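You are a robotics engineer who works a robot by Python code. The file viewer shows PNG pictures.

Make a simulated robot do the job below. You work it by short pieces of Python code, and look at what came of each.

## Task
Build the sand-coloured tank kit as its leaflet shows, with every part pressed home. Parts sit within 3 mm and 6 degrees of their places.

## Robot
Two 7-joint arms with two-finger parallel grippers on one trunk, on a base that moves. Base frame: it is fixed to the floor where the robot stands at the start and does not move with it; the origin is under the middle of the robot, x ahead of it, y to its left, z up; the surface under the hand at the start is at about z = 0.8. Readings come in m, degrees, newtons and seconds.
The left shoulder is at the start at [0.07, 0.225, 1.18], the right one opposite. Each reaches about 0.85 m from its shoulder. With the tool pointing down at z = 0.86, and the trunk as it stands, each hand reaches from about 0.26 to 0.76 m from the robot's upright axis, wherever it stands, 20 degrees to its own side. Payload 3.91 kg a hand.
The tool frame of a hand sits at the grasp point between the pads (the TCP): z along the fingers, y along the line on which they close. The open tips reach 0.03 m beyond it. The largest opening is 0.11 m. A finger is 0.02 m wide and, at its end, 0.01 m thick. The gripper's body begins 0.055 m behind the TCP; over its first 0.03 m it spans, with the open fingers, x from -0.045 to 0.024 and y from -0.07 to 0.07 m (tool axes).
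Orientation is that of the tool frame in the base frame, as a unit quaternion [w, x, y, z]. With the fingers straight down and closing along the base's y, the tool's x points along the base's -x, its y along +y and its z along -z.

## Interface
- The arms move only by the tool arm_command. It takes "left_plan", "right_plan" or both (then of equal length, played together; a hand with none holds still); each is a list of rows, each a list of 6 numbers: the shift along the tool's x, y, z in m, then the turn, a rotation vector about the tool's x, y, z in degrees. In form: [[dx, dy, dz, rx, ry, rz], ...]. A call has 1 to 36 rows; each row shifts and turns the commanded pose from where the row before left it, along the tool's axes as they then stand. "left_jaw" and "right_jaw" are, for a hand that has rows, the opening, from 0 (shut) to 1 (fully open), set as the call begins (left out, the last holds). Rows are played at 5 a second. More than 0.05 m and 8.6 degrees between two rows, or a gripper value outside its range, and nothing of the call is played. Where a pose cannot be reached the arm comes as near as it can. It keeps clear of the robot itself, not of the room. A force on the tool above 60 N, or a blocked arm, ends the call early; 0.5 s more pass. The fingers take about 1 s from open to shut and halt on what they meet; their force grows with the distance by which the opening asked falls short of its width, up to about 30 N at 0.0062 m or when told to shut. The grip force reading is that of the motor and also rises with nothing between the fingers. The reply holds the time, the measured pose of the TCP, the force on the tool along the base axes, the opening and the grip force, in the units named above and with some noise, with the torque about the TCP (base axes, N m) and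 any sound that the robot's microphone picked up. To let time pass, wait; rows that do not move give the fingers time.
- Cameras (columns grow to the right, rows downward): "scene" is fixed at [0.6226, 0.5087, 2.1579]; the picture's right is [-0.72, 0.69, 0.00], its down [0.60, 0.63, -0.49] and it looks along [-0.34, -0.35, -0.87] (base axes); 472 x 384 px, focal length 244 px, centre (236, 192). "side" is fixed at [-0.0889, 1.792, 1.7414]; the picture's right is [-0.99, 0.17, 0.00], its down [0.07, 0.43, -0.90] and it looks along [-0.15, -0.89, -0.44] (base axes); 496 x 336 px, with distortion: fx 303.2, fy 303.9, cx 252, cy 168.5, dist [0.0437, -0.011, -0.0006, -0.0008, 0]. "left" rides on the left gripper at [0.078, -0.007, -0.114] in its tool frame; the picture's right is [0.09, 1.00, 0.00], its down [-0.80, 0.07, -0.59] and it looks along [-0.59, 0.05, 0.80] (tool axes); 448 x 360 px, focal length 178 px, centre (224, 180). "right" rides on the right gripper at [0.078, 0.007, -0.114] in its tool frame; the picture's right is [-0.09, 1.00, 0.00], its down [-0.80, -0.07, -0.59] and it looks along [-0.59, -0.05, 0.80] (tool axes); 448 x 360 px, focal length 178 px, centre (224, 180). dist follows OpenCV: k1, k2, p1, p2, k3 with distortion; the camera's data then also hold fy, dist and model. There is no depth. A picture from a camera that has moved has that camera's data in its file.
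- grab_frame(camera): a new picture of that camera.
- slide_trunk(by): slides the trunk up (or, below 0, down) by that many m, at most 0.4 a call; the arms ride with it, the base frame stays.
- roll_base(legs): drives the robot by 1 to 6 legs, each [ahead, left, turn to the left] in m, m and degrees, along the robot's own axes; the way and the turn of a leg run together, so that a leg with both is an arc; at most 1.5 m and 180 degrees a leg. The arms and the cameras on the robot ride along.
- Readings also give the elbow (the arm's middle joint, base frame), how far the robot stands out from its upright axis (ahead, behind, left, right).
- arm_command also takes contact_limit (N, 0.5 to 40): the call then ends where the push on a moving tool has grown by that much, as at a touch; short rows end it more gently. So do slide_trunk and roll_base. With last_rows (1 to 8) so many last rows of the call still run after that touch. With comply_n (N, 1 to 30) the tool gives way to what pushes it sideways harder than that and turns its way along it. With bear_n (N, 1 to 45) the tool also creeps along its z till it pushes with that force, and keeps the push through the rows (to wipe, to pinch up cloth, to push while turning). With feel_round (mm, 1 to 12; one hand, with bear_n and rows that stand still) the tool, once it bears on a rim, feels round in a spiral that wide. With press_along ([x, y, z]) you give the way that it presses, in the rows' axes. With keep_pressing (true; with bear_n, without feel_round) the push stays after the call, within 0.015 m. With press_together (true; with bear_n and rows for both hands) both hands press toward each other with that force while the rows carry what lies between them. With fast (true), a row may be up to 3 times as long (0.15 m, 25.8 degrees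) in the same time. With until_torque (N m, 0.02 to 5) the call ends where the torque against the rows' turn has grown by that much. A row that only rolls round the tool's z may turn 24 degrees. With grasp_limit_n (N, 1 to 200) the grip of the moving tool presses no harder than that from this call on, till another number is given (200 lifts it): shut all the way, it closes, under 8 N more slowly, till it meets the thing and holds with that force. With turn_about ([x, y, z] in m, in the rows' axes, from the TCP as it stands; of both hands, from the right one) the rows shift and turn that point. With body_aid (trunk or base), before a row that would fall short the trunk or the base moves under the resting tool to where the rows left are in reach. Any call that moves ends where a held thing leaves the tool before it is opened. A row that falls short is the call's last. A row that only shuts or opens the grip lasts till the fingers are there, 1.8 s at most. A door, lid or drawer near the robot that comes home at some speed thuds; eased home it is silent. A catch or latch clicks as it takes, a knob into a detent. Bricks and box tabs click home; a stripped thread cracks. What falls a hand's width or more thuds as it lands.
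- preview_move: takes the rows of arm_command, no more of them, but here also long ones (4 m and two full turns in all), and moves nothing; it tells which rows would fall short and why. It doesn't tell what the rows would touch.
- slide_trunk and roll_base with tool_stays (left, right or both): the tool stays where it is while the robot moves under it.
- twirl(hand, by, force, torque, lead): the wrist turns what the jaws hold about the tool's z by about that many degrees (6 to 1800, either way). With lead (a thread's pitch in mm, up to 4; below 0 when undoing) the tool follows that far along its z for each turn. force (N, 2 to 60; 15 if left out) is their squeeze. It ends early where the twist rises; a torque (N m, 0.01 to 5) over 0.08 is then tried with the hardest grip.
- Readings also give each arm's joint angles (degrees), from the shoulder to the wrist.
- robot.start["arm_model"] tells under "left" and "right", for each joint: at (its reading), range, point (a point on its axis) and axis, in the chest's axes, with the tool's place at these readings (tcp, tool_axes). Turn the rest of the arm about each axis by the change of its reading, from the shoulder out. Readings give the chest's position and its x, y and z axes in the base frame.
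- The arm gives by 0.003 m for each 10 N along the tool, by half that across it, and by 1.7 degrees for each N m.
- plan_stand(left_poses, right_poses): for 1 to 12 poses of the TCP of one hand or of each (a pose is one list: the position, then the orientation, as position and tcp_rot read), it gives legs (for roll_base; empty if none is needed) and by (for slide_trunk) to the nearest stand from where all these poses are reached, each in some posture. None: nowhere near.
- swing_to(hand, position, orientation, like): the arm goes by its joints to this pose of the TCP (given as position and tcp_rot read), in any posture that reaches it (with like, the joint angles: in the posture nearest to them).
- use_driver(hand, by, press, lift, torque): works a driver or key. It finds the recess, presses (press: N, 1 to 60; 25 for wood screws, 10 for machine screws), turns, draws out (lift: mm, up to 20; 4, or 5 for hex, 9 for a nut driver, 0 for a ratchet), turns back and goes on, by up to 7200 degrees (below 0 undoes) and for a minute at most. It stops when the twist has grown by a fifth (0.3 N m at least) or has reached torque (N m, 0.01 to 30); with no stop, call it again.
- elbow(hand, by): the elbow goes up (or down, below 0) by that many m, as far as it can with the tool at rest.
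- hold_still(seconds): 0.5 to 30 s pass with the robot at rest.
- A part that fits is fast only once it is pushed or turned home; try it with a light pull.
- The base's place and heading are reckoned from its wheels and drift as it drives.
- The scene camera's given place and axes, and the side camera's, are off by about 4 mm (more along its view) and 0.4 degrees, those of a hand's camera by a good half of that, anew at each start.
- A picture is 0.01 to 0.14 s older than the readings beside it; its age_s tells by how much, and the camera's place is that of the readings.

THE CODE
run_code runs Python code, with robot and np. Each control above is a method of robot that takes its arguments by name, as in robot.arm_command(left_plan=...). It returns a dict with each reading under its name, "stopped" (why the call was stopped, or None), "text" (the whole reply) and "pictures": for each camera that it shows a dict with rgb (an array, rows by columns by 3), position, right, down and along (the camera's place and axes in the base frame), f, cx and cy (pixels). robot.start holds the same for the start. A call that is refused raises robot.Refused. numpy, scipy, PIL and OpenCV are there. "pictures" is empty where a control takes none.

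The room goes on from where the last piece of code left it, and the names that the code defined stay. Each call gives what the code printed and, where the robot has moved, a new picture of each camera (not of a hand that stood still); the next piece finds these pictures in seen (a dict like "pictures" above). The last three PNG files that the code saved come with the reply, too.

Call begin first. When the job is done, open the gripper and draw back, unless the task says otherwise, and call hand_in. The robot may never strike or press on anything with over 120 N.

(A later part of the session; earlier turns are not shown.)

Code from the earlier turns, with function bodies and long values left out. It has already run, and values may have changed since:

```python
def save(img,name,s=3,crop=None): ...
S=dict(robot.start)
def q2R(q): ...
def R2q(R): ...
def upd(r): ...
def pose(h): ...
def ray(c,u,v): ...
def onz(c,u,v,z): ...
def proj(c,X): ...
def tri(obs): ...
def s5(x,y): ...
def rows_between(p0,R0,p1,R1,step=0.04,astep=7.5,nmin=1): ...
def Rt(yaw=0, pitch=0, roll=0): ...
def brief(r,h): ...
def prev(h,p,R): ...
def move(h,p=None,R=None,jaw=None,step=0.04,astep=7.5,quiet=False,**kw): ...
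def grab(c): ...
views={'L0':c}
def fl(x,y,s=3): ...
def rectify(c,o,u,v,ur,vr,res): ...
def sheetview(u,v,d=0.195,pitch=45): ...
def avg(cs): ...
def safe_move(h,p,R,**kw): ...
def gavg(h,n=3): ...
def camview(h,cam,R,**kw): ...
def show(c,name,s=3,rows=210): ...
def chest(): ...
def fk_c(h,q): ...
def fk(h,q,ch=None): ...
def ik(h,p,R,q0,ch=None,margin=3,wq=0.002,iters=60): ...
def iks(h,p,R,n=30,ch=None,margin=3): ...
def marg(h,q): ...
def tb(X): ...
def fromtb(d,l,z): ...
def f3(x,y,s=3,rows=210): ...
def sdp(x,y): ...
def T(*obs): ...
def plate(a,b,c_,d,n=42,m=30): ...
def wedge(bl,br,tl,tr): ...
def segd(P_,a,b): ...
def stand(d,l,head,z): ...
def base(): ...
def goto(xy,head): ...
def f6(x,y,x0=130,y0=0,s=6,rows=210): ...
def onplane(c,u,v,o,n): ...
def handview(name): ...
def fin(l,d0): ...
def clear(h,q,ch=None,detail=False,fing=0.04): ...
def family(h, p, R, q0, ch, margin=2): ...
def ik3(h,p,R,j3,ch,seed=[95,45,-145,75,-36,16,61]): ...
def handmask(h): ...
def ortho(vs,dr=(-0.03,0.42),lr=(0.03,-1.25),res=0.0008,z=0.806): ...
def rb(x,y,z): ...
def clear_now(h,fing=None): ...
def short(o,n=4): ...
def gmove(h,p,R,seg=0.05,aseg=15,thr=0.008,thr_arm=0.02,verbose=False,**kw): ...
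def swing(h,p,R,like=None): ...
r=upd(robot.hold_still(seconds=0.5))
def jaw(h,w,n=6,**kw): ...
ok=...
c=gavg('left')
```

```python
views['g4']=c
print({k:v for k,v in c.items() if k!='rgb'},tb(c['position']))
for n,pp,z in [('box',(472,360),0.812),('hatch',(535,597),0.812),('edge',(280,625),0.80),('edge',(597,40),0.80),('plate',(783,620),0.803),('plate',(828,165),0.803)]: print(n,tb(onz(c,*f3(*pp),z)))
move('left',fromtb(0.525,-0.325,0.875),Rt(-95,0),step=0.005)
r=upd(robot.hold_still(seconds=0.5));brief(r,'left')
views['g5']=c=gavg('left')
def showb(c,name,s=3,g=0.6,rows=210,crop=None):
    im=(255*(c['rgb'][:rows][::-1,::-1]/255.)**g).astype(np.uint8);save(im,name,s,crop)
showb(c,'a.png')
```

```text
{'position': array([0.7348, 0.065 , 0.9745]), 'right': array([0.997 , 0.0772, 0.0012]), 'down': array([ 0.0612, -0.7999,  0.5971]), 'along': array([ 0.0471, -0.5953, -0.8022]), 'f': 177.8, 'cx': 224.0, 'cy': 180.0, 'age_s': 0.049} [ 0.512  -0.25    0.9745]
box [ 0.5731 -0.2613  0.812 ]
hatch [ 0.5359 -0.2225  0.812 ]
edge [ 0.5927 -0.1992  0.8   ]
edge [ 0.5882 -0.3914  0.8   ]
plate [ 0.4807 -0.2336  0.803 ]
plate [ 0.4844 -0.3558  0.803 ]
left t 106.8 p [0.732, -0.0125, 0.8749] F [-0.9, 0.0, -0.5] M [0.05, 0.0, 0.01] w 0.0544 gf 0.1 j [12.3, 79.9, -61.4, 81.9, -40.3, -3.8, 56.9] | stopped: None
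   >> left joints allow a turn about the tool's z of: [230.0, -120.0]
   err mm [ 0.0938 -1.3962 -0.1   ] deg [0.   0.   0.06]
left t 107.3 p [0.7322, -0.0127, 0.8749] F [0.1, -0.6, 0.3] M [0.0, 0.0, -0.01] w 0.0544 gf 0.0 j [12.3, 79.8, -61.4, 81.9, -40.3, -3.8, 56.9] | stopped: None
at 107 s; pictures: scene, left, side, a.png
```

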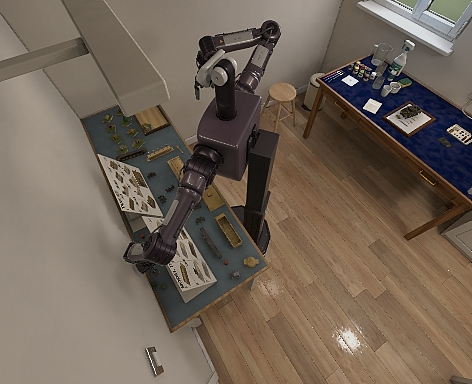

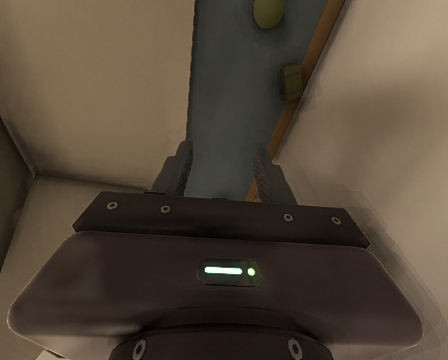

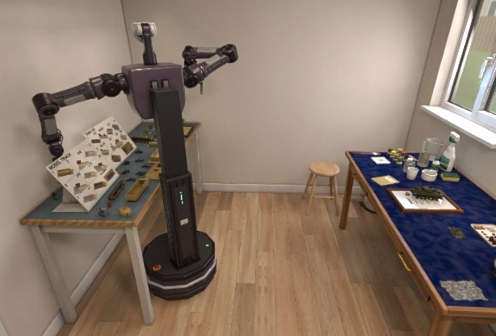

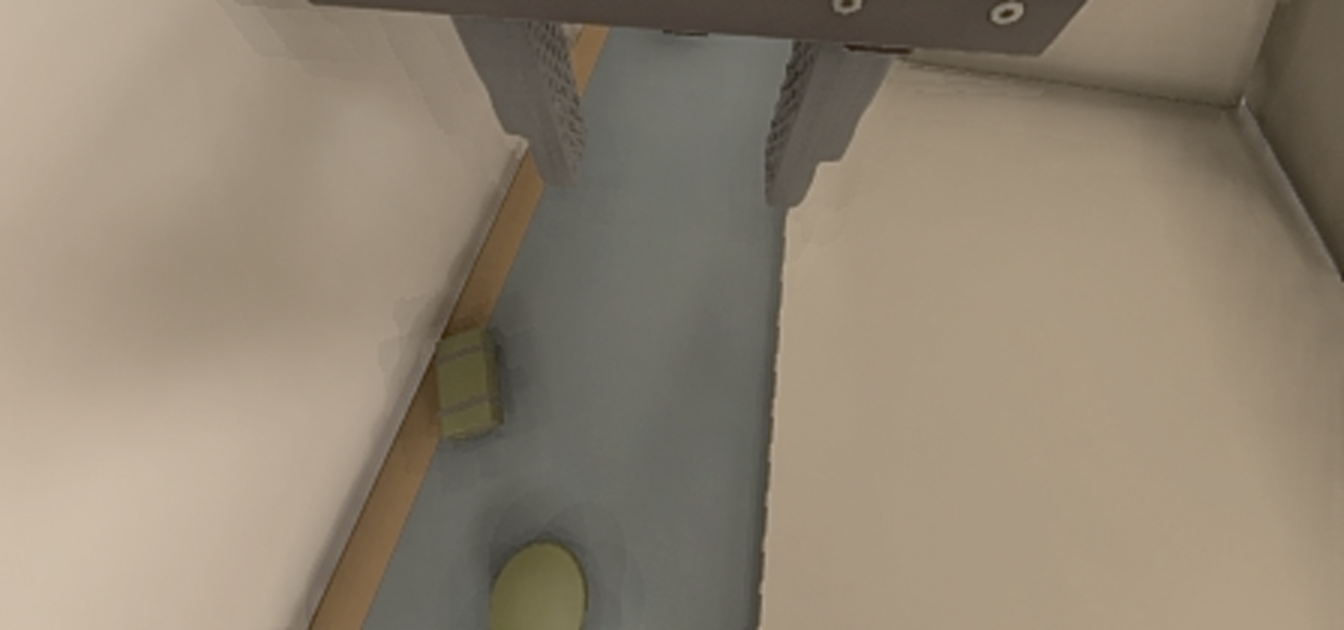

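```python
WALL=0.594
print(S['chest position'])
showb(views['g5'],'a.png',12,crop=(125,90,205,160))
showb(views['g4'],'b.png',12,crop=(125,85,205,155))
```

```text
[0.1348, 0.0182, 1.4243]
at 107 s; pictures: a.png, b.png
```

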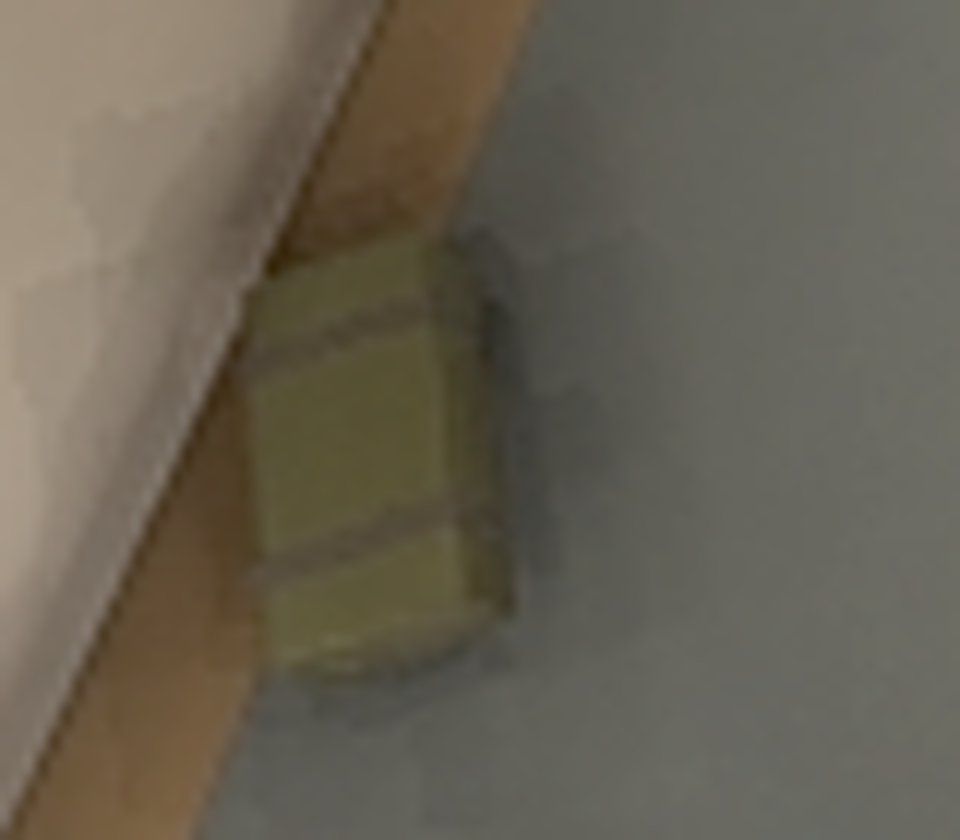

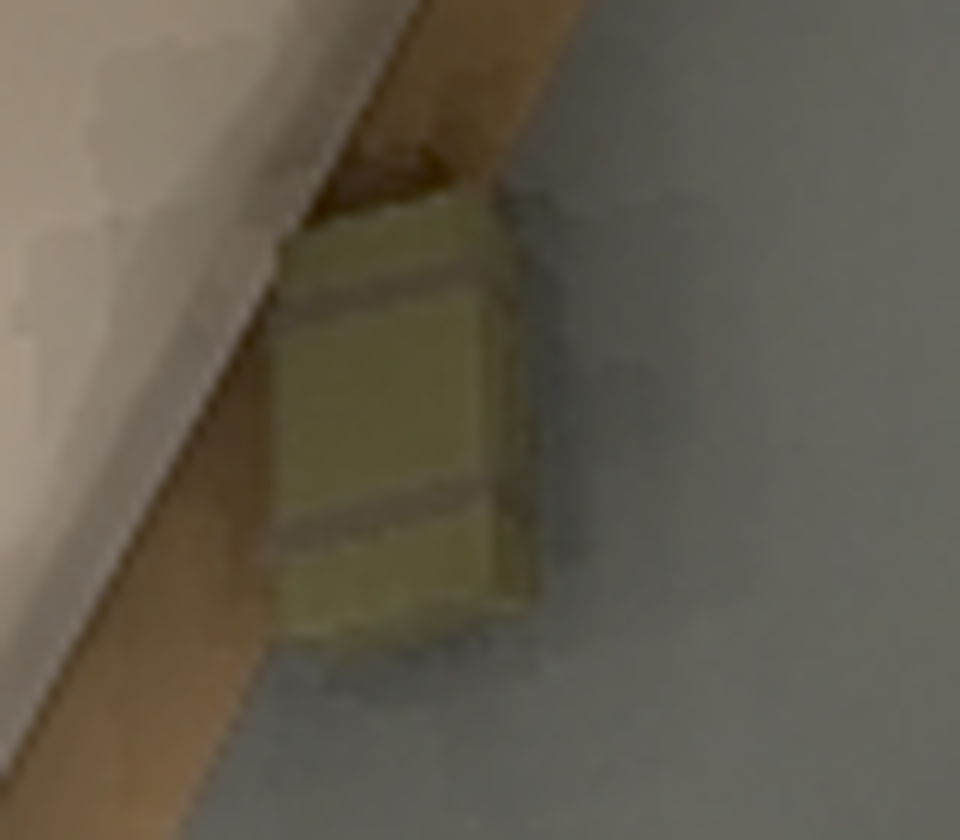

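```python
def fz(x,y,crop,s,rows=210): return (448-(crop[0]+x/s),rows-(crop[1]+y/s))
for z in (0.812,0.816):
    C=np.array([tb(onz(views['g5'],*fz(*pp,(125,90),12),z)) for pp in [(238,292),(425,230),(462,607),(270,672)]])
    print(C,C.mean(0),np.linalg.norm(C[1]-C[0]),np.linalg.norm(C[2]-C[1]),np.degrees(np.arctan2(-(C[2]-C[1])[0],(C[2]-C[1])[1])))
print('bottom corner',tb(onz(views['g5'],*fz(515,612,(125,90),12),0.80)),tb(onz(views['g5'],*fz(480,262,(125,90),12),0.80)))
print('wall line',tb(onz(views['g5'],*fz(270,160,(125,90),12),0.80)),tb(onz(views['g5'],*fz(310,160,(125,90),12),0.80)))
ch=chest()
for yaw,pitch,d in [(-12,15,0.560),(-2,15,0.560),(3,15,0.558),(8,15,0.555),(-2,18,0.561),(3,20,0.560)]:
    q,e=ik('left',fromtb(d,-0.26,0.833),Rt(yaw,pitch),[15,75,-62,76,-40,0,150],ch,2)
    print(yaw,pitch,d,q.round(0),round(e,4),short(clear('left',q,ch,'all',0.035)))
```

```text
[[ 0.5872 -0.2686  0.812 ]
 [ 0.5751 -0.2757  0.812 ]
 [ 0.5621 -0.253   0.812 ]
 [ 0.5736 -0.2466  0.812 ]] [ 0.5745 -0.261   0.812 ] 0.014035353617203315 0.0261228401663977 29.696202465954045
[[ 0.5854 -0.2682  0.816 ]
 [ 0.5736 -0.2751  0.816 ]
 [ 0.5609 -0.2529  0.816 ]
 [ 0.5721 -0.2467  0.816 ]] [ 0.573  -0.2607  0.816 ] 0.013717631973350367 0.025531491209603296 29.69620246595444
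bottom corner [ 0.5617 -0.2538  0.8   ] [ 0.5741 -0.2761  0.8   ]
wall line [ 0.5946 -0.2799  0.8   ] [ 0.5913 -0.2806  0.8   ]
-12 15 0.56 [  5.  78. -68.  75. -16. -10. 137.] 0.0 {'fore': 0.005, 'h2W': 0.006, 'h0W': 0.015, 'wristW': 0.024}
-2 15 0.56 [  6.  77. -67.  75. -20. -12. 146.] 0.0 {'h2W': 0.003, 'fore': 0.005, 'h0W': 0.009, 'h1W': 0.015}
3 15 0.558 [  6.  77. -66.  75. -22. -13. 151.] 0.0 {'h2W': 0.004, 'fore': 0.004, 'h0W': 0.008, 'h1W': 0.012}
8 15 0.555 [  6.  77. -65.  75. -24. -15. 156.] 0.0 {'fore': 0.002, 'h2W': 0.006, 'h0W': 0.009, 'h1W': 0.011}
-2 18 0.561 [  5.  77. -67.  76. -17. -16. 146.] 0.0 {'fore': -0.002, 'h2W': 0.005, 'h0W': 0.007, 'h1W': 0.017}
3 20 0.56 [  5.  77. -66.  77. -18. -20. 151.] 0.0 {'fore': -0.008, 'h0W': 0.004, 'h2W': 0.008, 'h1W': 0.015}
at 107 s; pictures: none, as the robot has not moved
```

```python
move('left',fromtb(0.524,-0.30,0.875),Rt(-102,0),jaw=0.09/0.11,step=0.01,quiet=True,contact_limit=4)
move('left',fromtb(0.524,-0.262,0.856),Rt(-102,0),step=0.01,contact_limit=4)
move('left',fromtb(0.524,-0.262,0.856),Rt(-102,0),step=0.01,contact_limit=4)
print(short(clear_now('left')))
views['g6']=c=gavg('left');showb(c,'a.png')
```

```text
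left t 110.9 p [0.7439, 0.0505, 0.8552] F [-0.5, -0.3, 0.0] M [-0.03, 0.01, 0.06] w 0.0895 gf 0.0 j [6.5, 81.6, -65.2, 77.9, -31.1, 1.7, 47.6] | stopped: None
   >> left joints allow a turn about the tool's z of: [220.0, -130.0]
   err mm [-0.1337 -0.226  -0.8   ] deg [ 0.38 -0.28  0.07]
left t 111.4 p [0.7434, 0.0503, 0.8561] F [-0.3, 1.7, -0.1] M [-0.02, 0.0, -0.03] w 0.0895 gf 0.1 j [6.5, 81.6, -65.1, 77.7, -31.0, 2.4, 47.6] | stopped: None
   >> left joints allow a turn about the tool's z of: [220.0, -130.0]
   err mm [-0.6337 -0.426   0.1   ] deg [ 0.03  0.32 -0.02]
{'h0W': 0.011, 'h1W': 0.014, 'fore': 0.025, 'wristW': 0.025}
at 111 s; pictures: scene, left, side, a.png
```

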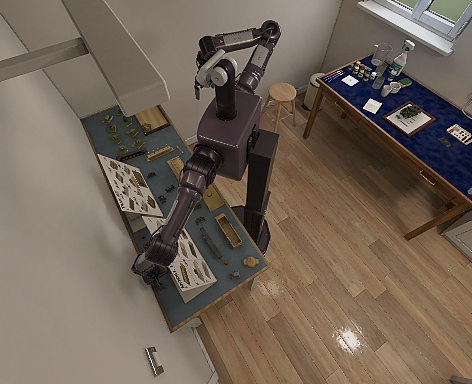

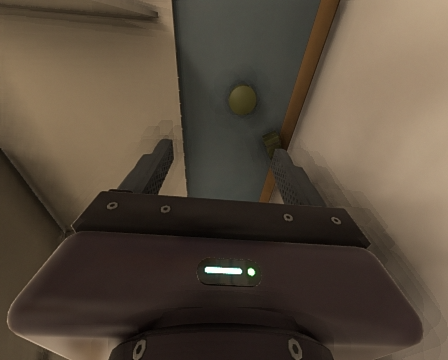

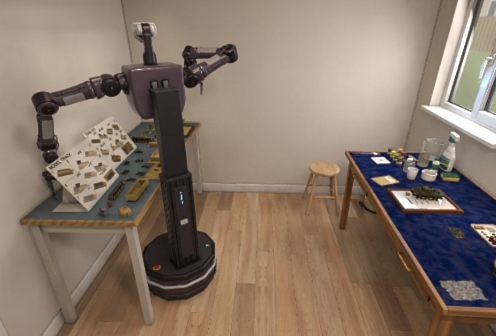

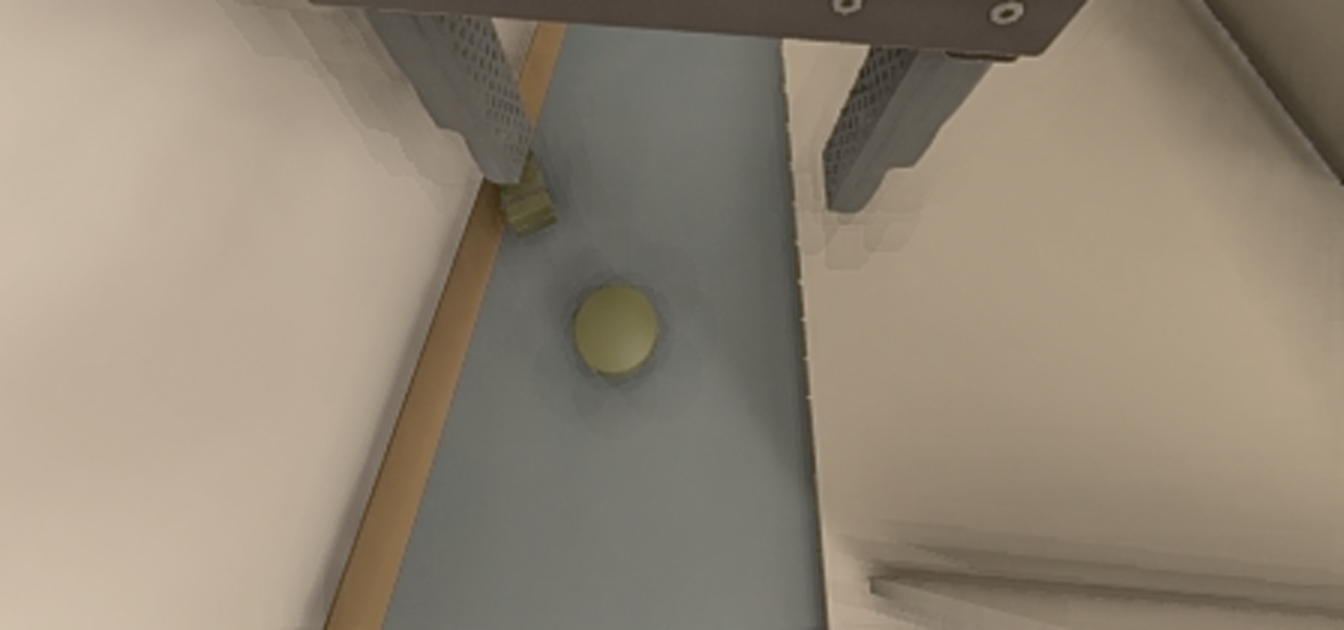

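```python
def still(h,s=0.5):
    r=upd(robot.hold_still(seconds=s));print('  still',h,tb(S[h+'_position']),'F',S[h+'_force'],'M',S[h+'_moment'],'w',S[h+'_grip_width']);return r
still('left',1)
move('left',fromtb(0.524,-0.262,0.836),Rt(-102,0),step=0.001,contact_limit=2.5)
still('left',1)
c=gavg('left');showb(c,'a.png',8,crop=(130,20,300,150))
```

```text
still left [ 0.5236 -0.2624  0.856 ] F [0.2, -1.2, -0.6] M [-0.01, 0.04, 0.0] w 0.0895
left t 115.3 p [0.7422, 0.0499, 0.8452] F [-0.9, -0.8, -0.6] M [-0.02, 0.02, 0.01] w 0.0895 gf 0.1 j [6.6, 79.6, -65.2, 75.3, -30.9, 2.4, 46.6] | stopped: stopped in row 12 (left hand): the force on the tool changed by as much as was asked; the commanded pose now lies on the row's line, as far along as the tool got
   >> left joints allow a turn about the tool's z of: [220.0, -130.0]
   >> stopped in row 12 (left hand): the force on the tool changed by as much as was asked; the commanded pose now lies on the row's line, as far along as the tool got
   err mm [-1.8337 -0.826   9.2   ] deg [ 0.02  0.16 -0.02]
  still left [ 0.5226 -0.2643  0.8451] F [-0.2, -0.3, -0.1] M [0.02, -0.02, 0.01] w 0.0895
at 116 s; pictures: scene, left, side, a.png
```

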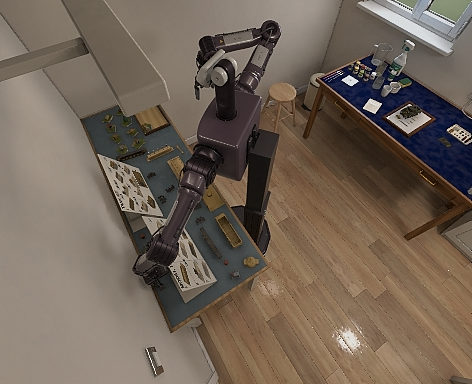

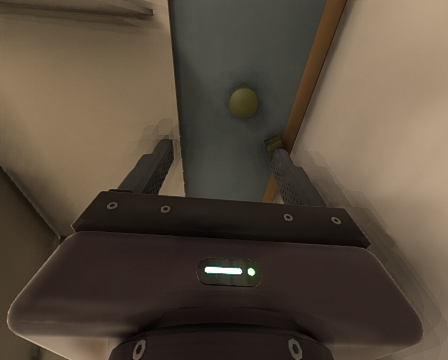

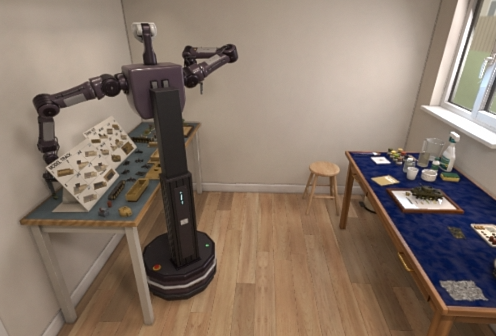

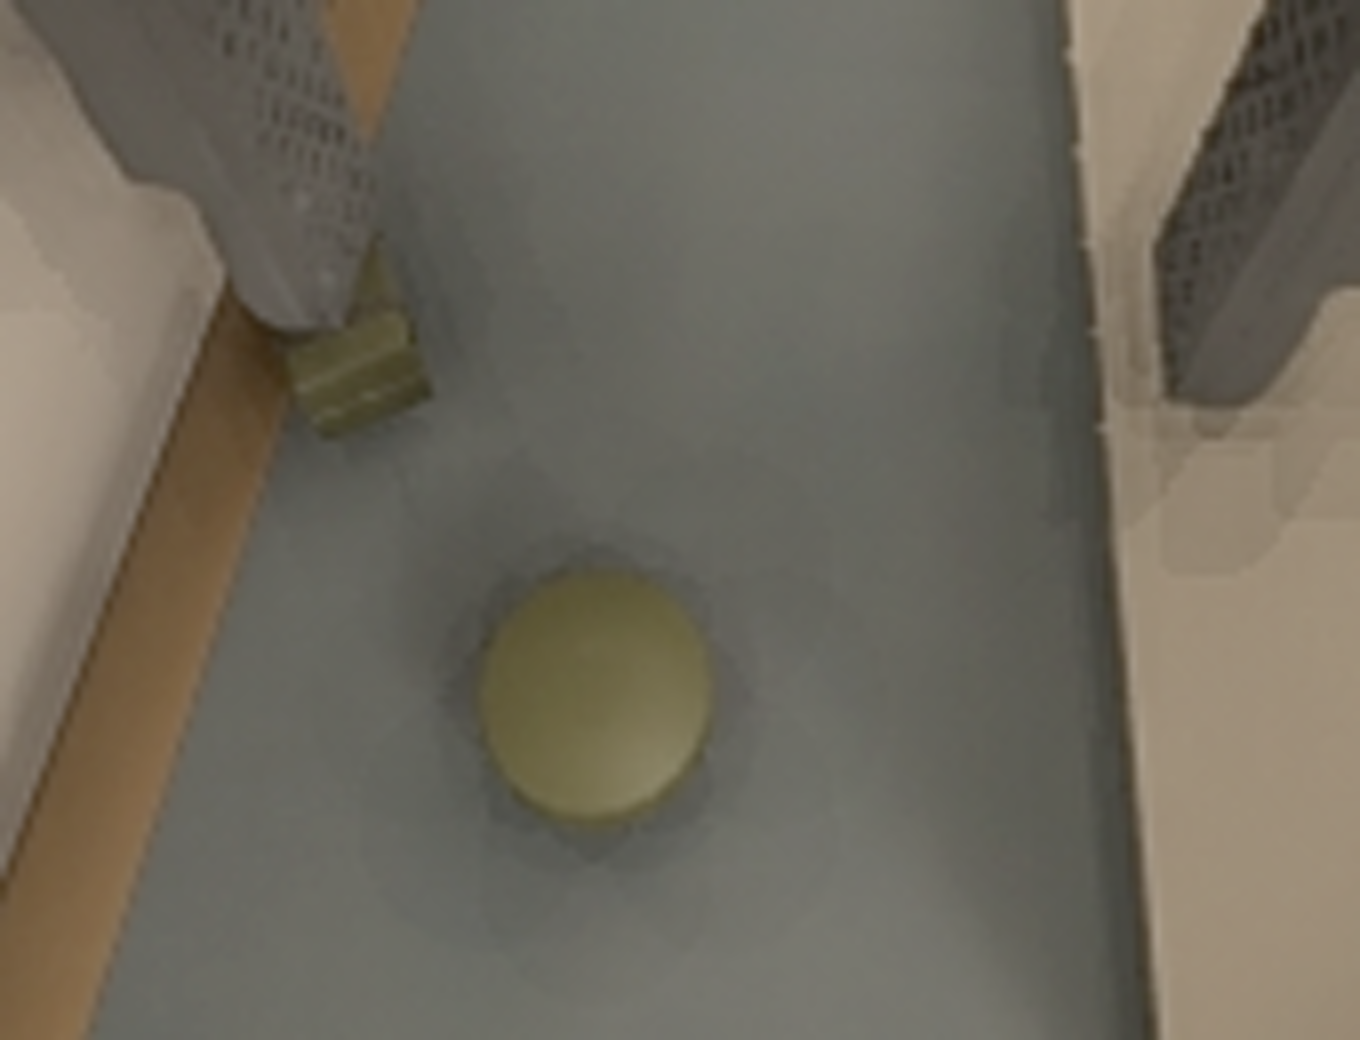

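```python
r=upd(robot.arm_command(left_plan=[[0,0,0.001,0,0,0],[0,0,0,0,0,0],[0,0,0,0,0,0],[0,0,0,0,0,0]]));brief(r,'left')
r=upd(robot.arm_command(left_plan=[[0,-0.001,0,0,0,0]]*8+[[0]*6]*3));brief(r,'left')
print(tb(S['left_position']),short(clear_now('left')))
c=gavg('left');showb(c,'a.png',8,crop=(130,20,300,150))
```

```text
left t 117.1 p [0.7417, 0.0483, 0.8448] F [0.6, 0.7, 0.7] M [0.01, -0.09, 0.01] w 0.0895 gf 0.4 j [6.6, 79.5, -65.2, 75.5, -30.9, 2.1, 46.7] | stopped: None
   >> left joints allow a turn about the tool's z of: [220.0, -130.0]
left t 119.4 p [0.7361, 0.0507, 0.8451] F [0.1, 0.4, 2.8] M [-0.03, -0.16, -0.04] w 0.0896 gf 0.2 j [5.7, 80.2, -65.4, 77.2, -29.6, 1.3, 47.5] | stopped: None
   >> left joints allow a turn about the tool's z of: [220.0, -130.0]
[ 0.5162 -0.2637  0.8451] {'fore': 0.014, 'h0W': 0.018, 'h1W': 0.022, 'wristW': 0.033}
at 119 s; pictures: scene, left, side, a.png
```

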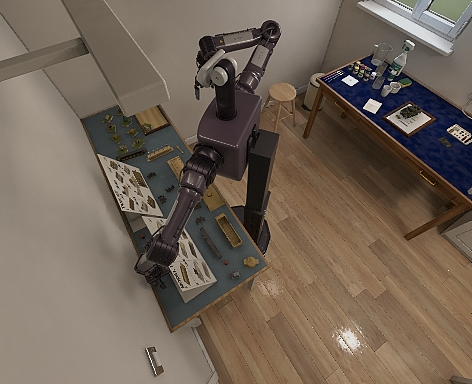

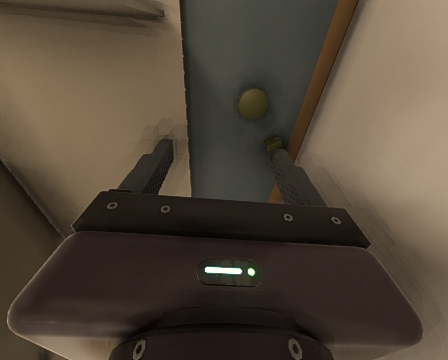

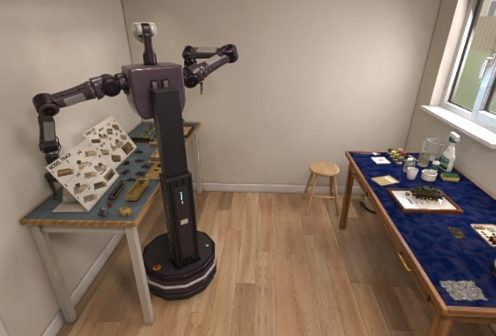

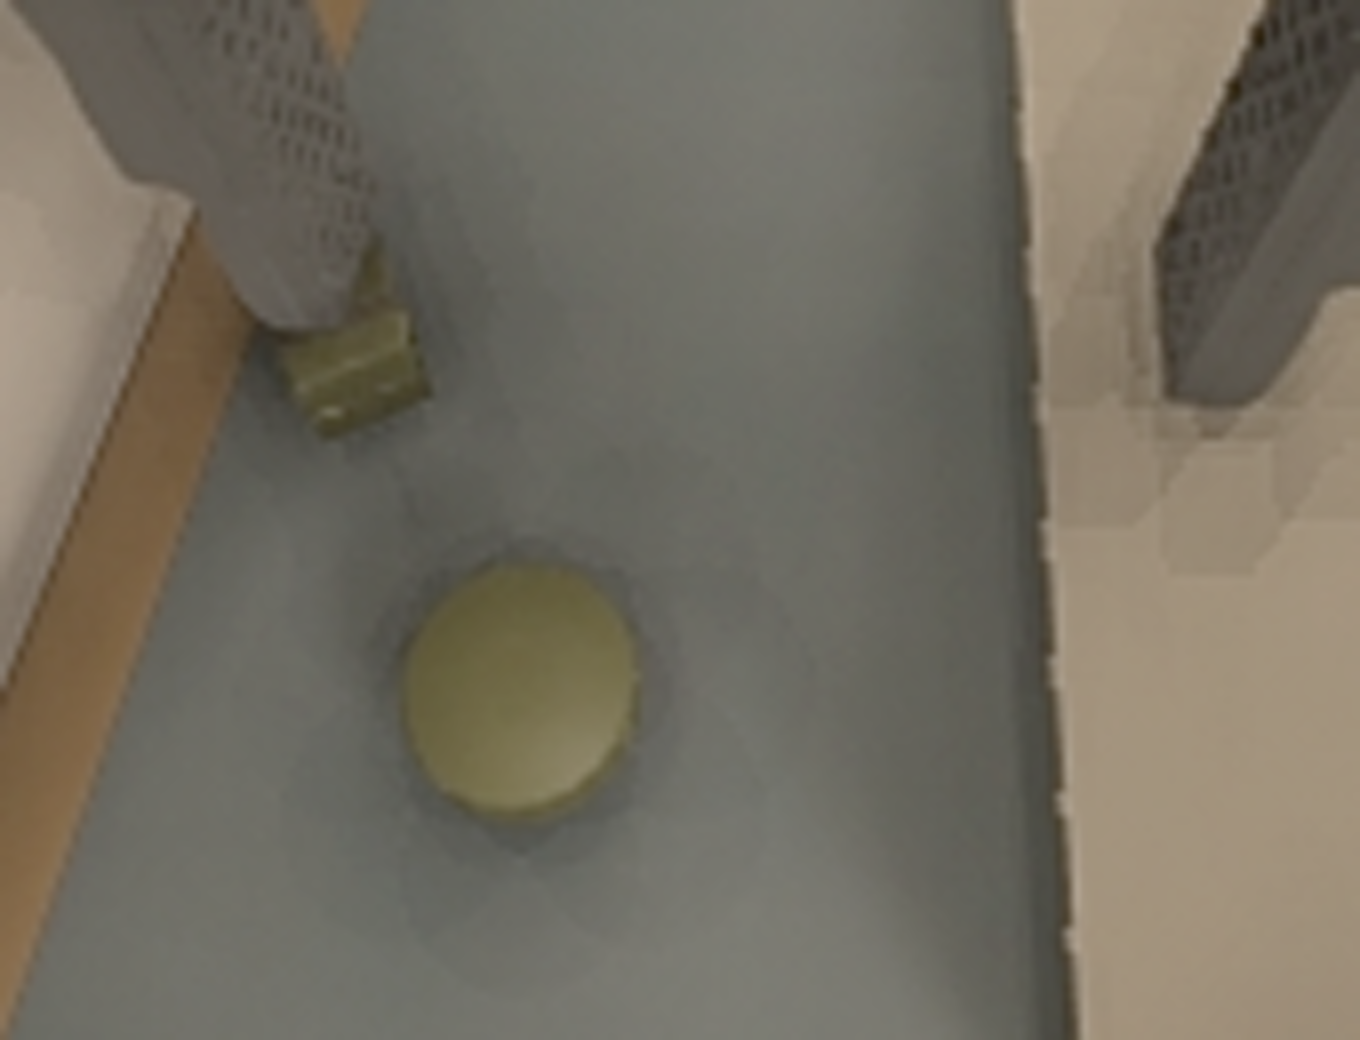

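```python
for w in np.arange(0.082,0.013,-0.008):
    r=upd(robot.arm_command(left_plan=[[0]*6]*3,left_jaw=float(w/0.11)))
    print(round(w,3),r['left_grip_width'],r['left_force'],r['stopped'])
move('left',fromtb(0.522,-0.275,0.87),Rt(-102,0),step=0.005,quiet=True)
move('left',fromtb(0.524,-0.30,0.87),Rt(-102,0),jaw=0.45,step=0.01)
views['g7']=c=gavg('left');showb(c,'a.png',8,crop=(130,20,300,150))
```

```text
0.082 0.0816 [1.0, -0.6, 3.4] None
0.074 0.0739 [0.2, -0.5, 2.3] None
0.066 0.0658 [0.2, -0.3, 2.1] None
0.058 0.0577 [0.2, -0.6, 2.4] None
0.05 0.0496 [0.0, 0.0, 2.4] None
0.042 0.042 [1.0, 0.0, 2.8] None
0.034 0.0341 [0.0, 0.9, 2.3] None
0.026 0.0261 [0.6, -1.2, 3.3] None
0.018 0.0181 [-0.4, -0.2, 2.2] None
left t 133.0 p [0.7388, 0.0138, 0.8685] F [-0.7, 0.1, -0.3] M [0.06, -0.01, -0.01] w 0.05 gf 0.0 j [9.4, 81.0, -62.3, 80.3, -36.5, -0.8, 48.9] | stopped: None
   >> left joints allow a turn about the tool's z of: [220.0, -130.0]
   err mm [ 2.6713  0.2427 -1.5   ] deg [-0.23  0.11  0.23]
at 133 s; pictures: scene, left, side, a.png
```

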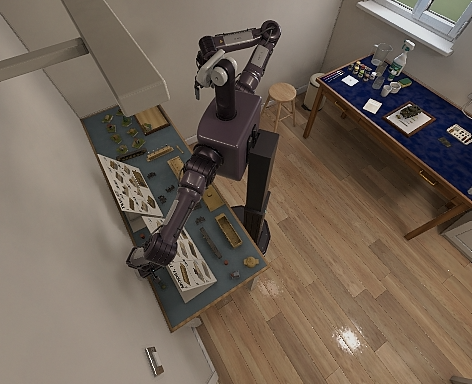

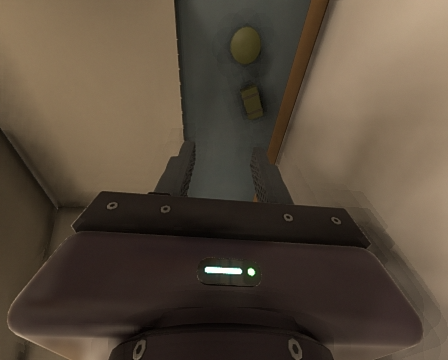

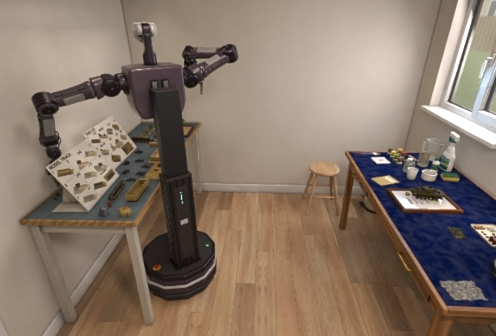

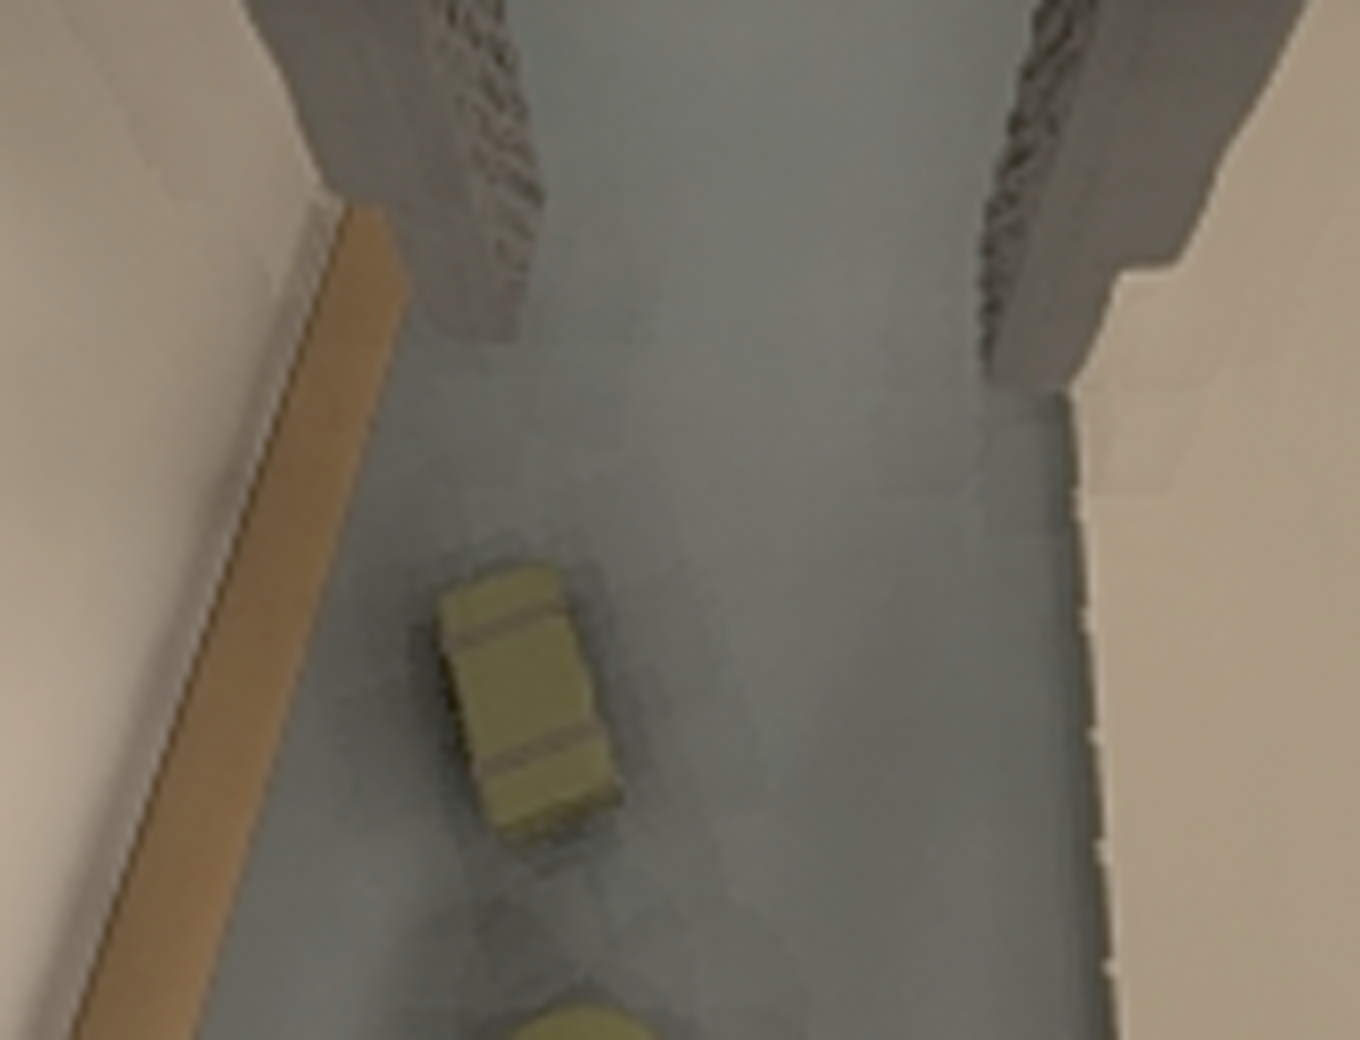

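```python
def rect(c,pts,crop,s,z):
    C=np.array([tb(onz(c,*fz(*pp,crop,s),z)) for pp in pts]);ax=(C[2]-C[1]+C[3]-C[0])/2
    ang=np.degrees(np.arctan2(-ax[0],ax[1]))
    print('centre',C.mean(0),'w',np.linalg.norm(C[1]-C[0]).round(4),'l',np.linalg.norm(ax).round(4),'ang',ang.round(1));return C.mean(0),ang
ce,ang=rect(views['g7'],[(435,600),(552,557),(615,778),(497,825)],(130,20),8,0.815)
yw=-102+ang-8
ax=np.array([-np.sin(np.radians(ang-8)),np.cos(np.radians(ang-8))])
d=min(ce[0],0.527);l=ce[1]-0.004
move('left',fromtb(d,l,0.862),Rt(yw,0),jaw=0.06/0.11,step=0.01,contact_limit=4)
print(short(clear_now('left')))
c=gavg('left');showb(c,'a.png',8,crop=(130,20,300,150))
```

```text
centre [ 0.549 -0.26   0.815] w 0.014 l 0.0252 ang 26.7
left t 134.8 p [0.7459, 0.0473, 0.8623] F [1.1, 0.2, -0.4] M [0.0, 0.06, 0.01] w 0.06 gf 0.1 j [4.6, 82.4, -62.2, 78.7, -32.1, 1.9, 66.2] | stopped: None
   >> left joints allow a turn about the tool's z of: [240.0, -110.0]
   err mm [-0.6496 -0.8342  0.3   ] deg [ 0.09 -0.08 -0.26]
{'h1W': 0.007, 'h0W': 0.021, 'wristW': 0.023, 'foreW': 0.025}
at 135 s; pictures: scene, left, side, a.png
```

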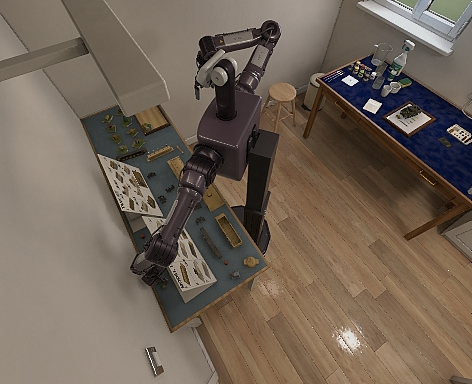

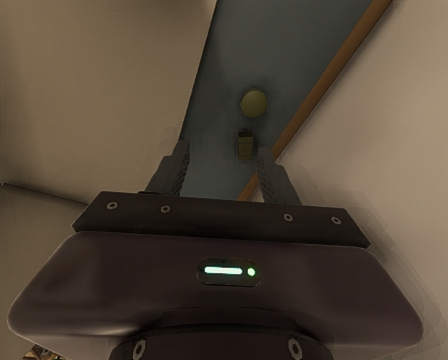

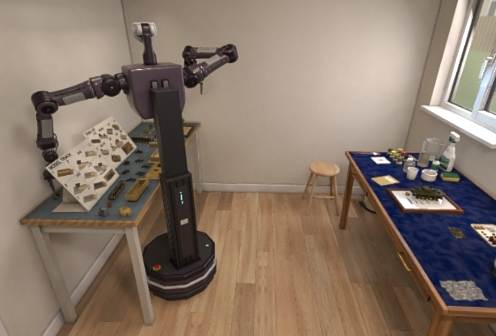

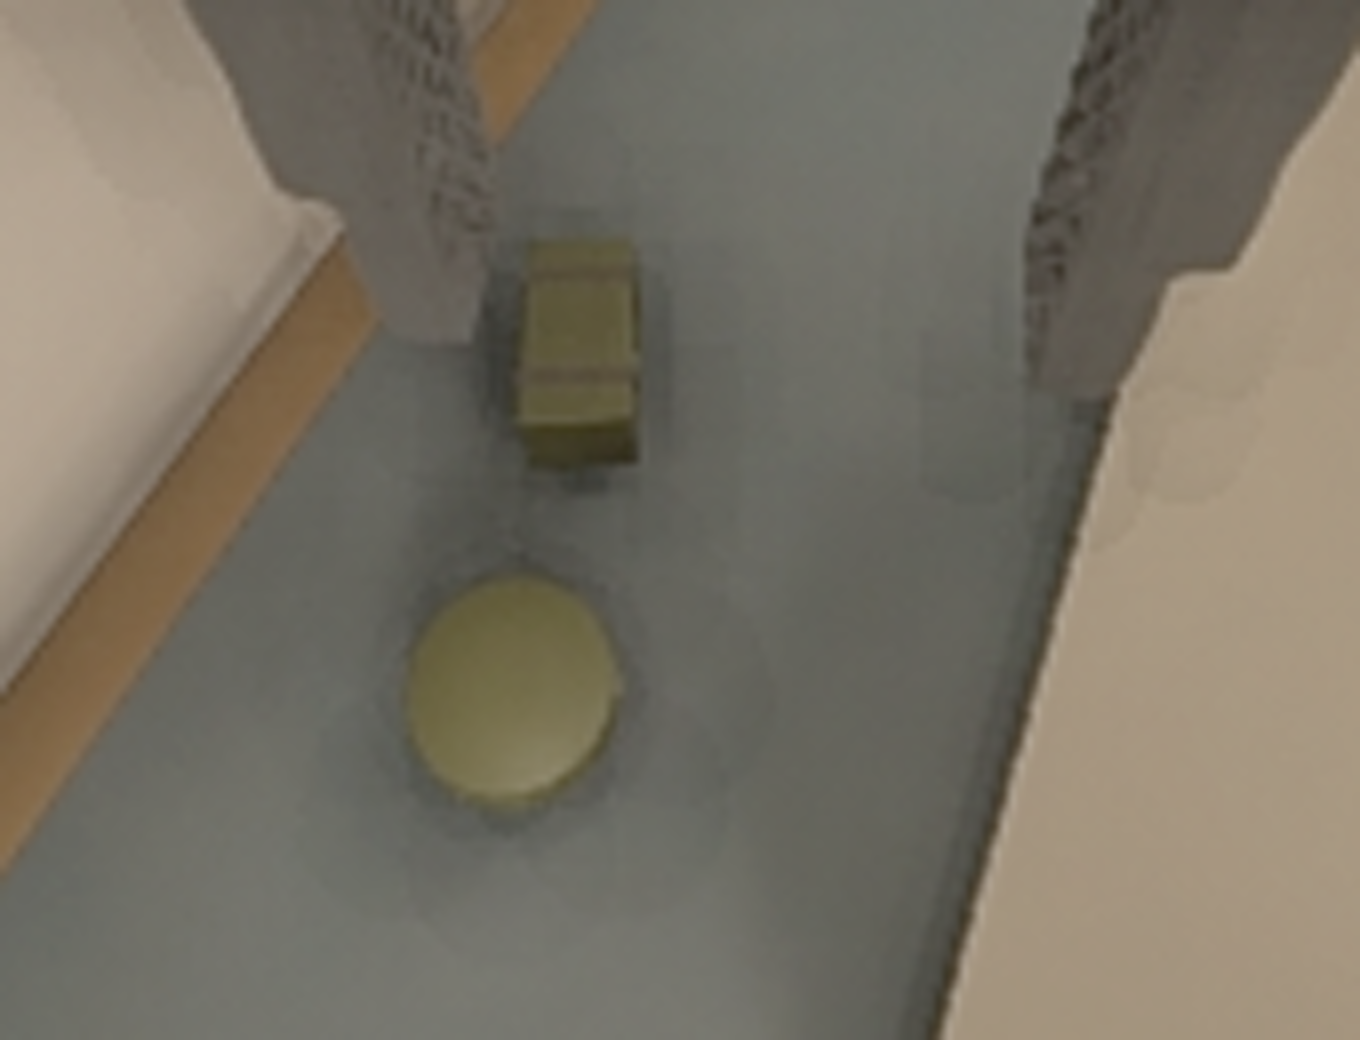

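```python
jaw('left',0.074,4)
r=move('left',fromtb(d,l-0.001,0.8352),Rt(yw,0),step=0.003,contact_limit=3)
if not r['stopped']:
    for w in (0.06,0.048,0.036,0.026):
        r=upd(robot.arm_command(left_plan=[[0]*6]*2,left_jaw=float(w/0.11)))
    jaw('left',0,8,grasp_limit_n=12)
c=gavg('left');showb(c,'a.png',8,crop=(130,20,300,150))
```

```text
left t 136.2 p [0.7451, 0.047, 0.8608] F [0.6, -0.6, 0.1] M [0.01, 0.03, -0.02] w 0.074 gf 0.2 j [4.7, 82.2, -62.2, 78.6, -32.3, 1.8, 66.2] | stopped: None
   >> left joints allow a turn about the tool's z of: [240.0, -110.0]
left t 138.4 p [0.748, 0.0495, 0.8372] F [-0.1, 0.3, 0.5] M [-0.02, 0.03, -0.03] w 0.074 gf 0.1 j [5.0, 77.5, -62.4, 72.7, -31.6, 2.2, 63.9] | stopped: None
   >> left joints allow a turn about the tool's z of: [240.0, -360.0]
   err mm [1.6584 2.344  2.    ] deg [-0.24 -0.1   0.32]
left t 145.1 p [0.7476, 0.0479, 0.8374] F [0.5, 0.0, -0.1] M [0.01, 0.0, 0.02] w 0.0134 gf 10.0 j [5.0, 77.5, -62.3, 72.8, -31.9, 2.4, 63.9] | stopped: None
   >> left joints allow a turn about the tool's z of: [240.0, -360.0]
at 145 s; pictures: scene, left, side, a.png
```

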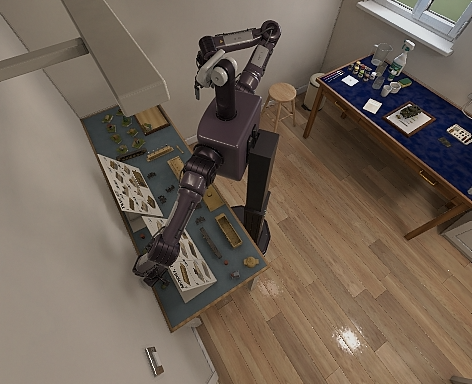

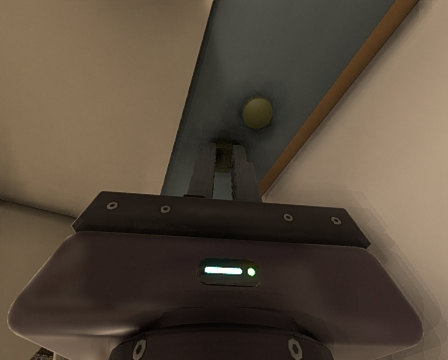

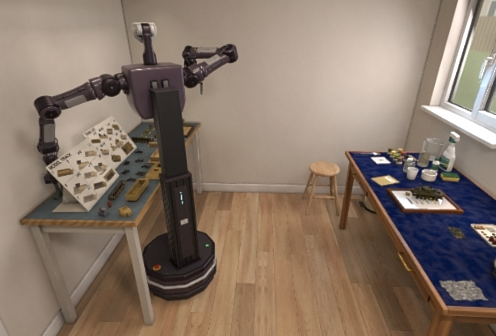

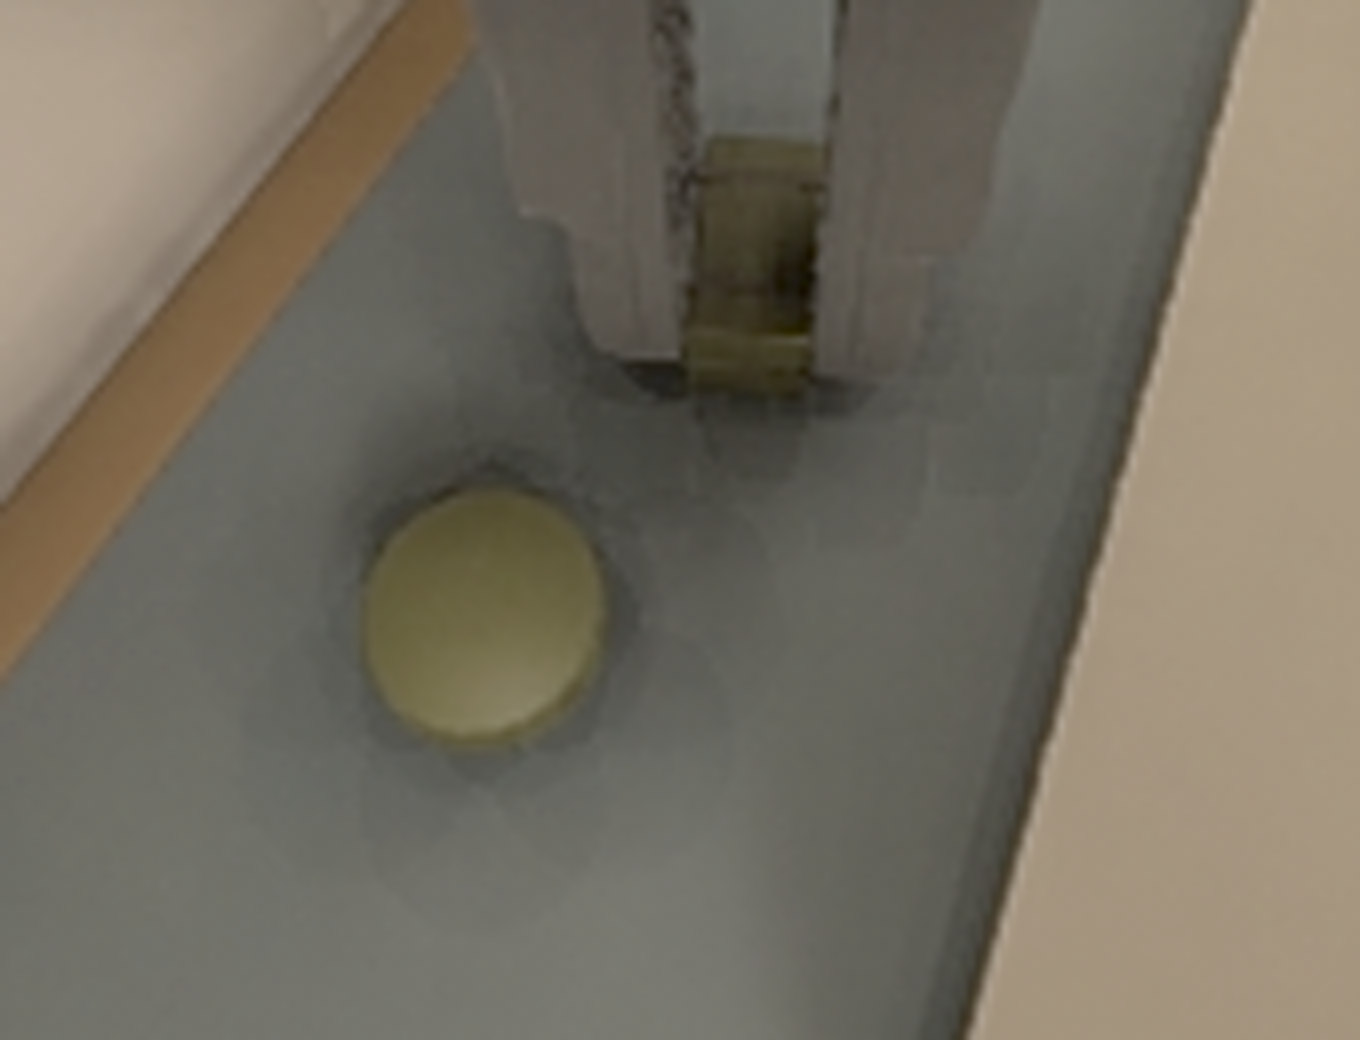

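```python
def gap_out(l=None):
    p=tb(pose('left')[0]);l=p[1] if l is None else l
    move('left',fromtb(min(p[0],0.528),p[1],0.865),pose('left')[1],step=0.01,quiet=True,contact_limit=5)
    ok=gmove('left',fromtb(0.521,l,0.90),Rt(-102,3),seg=0.04,thr=0.004,contact_limit=5)
    if ok: ok=gmove('left',fromtb(0.520,l,1.135),Rt(-102,5),seg=0.04,contact_limit=5)
    if ok: ok=gmove('left',fromtb(0.33,-0.56,1.14),Rt(-102,0),seg=0.08)
    return ok
ok=gap_out(-0.30);print(ok,S['left_grip_width'])
for sp in [(0.05,-0.72),(0.05,-0.78),(0.05,-0.84),(0.245,-0.635),(0.25,-0.81)]:
    for yw in (-102,-60): print(sp,yw,prev('left',fromtb(*sp,0.84),Rt(yw,0))['text'][:200])
```

```text
[ 0.5226 -0.2991  0.8978] [5.5, 88.1, -60.8, 87.6, -31.9, 2.2, 51.8] {'h1W': 0.015, 'wristW': 0.027, 'foreW': 0.029, 'wrist': 0.035} elbow [ 0.4018 -0.1708  1.4009] F [1.1, 0.0, 0.3]
[ 0.5175 -0.3005  1.1342] [16.6, 128.1, -59.1, 116.4, -36.5, 20.0, 63.6] {'h1W': 0.021, 'wristW': 0.032, 'foreW': 0.035, 'h0W': 0.055} elbow [ 0.3281 -0.1597  1.5937] F [-0.1, 0.1, 0.0]
[ 0.3305 -0.5606  1.1388] [-44.9, 131.4, 31.9, 133.0, -56.0, 7.1, 124.4] {'elbowW': 0.104, 'h0': 0.11, 'upperW': 0.119, 'foreW': 0.126} elbow [ 0.4256 -0.3347  1.5591] F [0.6, 0.5, -0.3]
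True 0.0134
(0.05, -0.72) -102 left hand would fall short: row 3, 4, 5, 6, 7, 8, 9, 10, 11 (row 3: joint 1, 2 at its end (1 is at the shoulder); short by 0.016 m and 0.0 degrees; another posture of the arm reaches the last pose; wi
(0.05, -0.72) -60 left hand would fall short: row 3, 4, 5, 6, 7, 8, 9, 10, 11 (row 3: joint 1, 2 at its end (1 is at the shoulder); short by 0.017 m and 1.0 degrees; another posture of the arm reaches the last pose; wi
(0.05, -0.78) -102 left hand would fall short: row 3, 4, 5, 6, 7, 8, 9, 10, 11, 12 (row 3: joint 1, 2 at its end (1 is at the shoulder); short by 0.015 m and 0.0 degrees; the last pose is in reach with the trunk moved b
(0.05, -0.78) -60 left hand would fall short: row 3, 4, 5, 6, 7, 8, 9, 10, 11, 12 (row 3: joint 1, 2 at its end (1 is at the shoulder); short by 0.015 m and 1.0 degrees; the last pose is in reach with the trunk moved b
(0.05, -0.84) -102 left hand would fall short: row 3, 4, 5, 6, 7, 8, 9, 10, 11, 12, 13 (row 3: joint 1, 2 at its end (1 is at the shoulder); short by 0.014 m and 0.0 degrees; the last pose is in reach with the trunk mov
(0.05, -0.84) -60 left hand would fall short: row 3, 4, 5, 6, 7, 8, 9, 10, 11, 12, 13 (row 3: joint 1, 2 at its end (1 is at the shoulder); short by 0.014 m and 1.0 degrees; the last pose is in reach with the trunk mov
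(0.245, -0.635) -102 left hand would fall short: row 3, 4, 5, 6, 7, 8 (row 3: joint 1, 2 at its end (1 is at the shoulder); short by 0.008 m and 0.0 degrees; another posture of the arm reaches the last pose; with body_aid
(0.245, -0.635) -60 left hand would fall short: row 3, 4, 5, 6, 7, 8 (row 3: joint 1, 2 at its end (1 is at the shoulder); short by 0.008 m and 1.0 degrees; another posture of the arm reaches the last pose; with body_aid
(0.25, -0.81) -102 left hand would fall short: row 3, 4, 5, 6, 7, 8, 9, 10 (row 3: joint 1, 2 at its end (1 is at the shoulder); short by 0.015 m and 0.0 degrees; another posture of the arm reaches the last pose; with b
(0.25, -0.81) -60 left hand would fall short: row 3, 4, 5, 6, 7, 8, 9, 10 (row 3: joint 1, 2 at its end (1 is at the shoulder); short by 0.015 m and 1.0 degrees; another posture of the arm reaches the last pose; with b
at 167 s; pictures: scene, left, side
```

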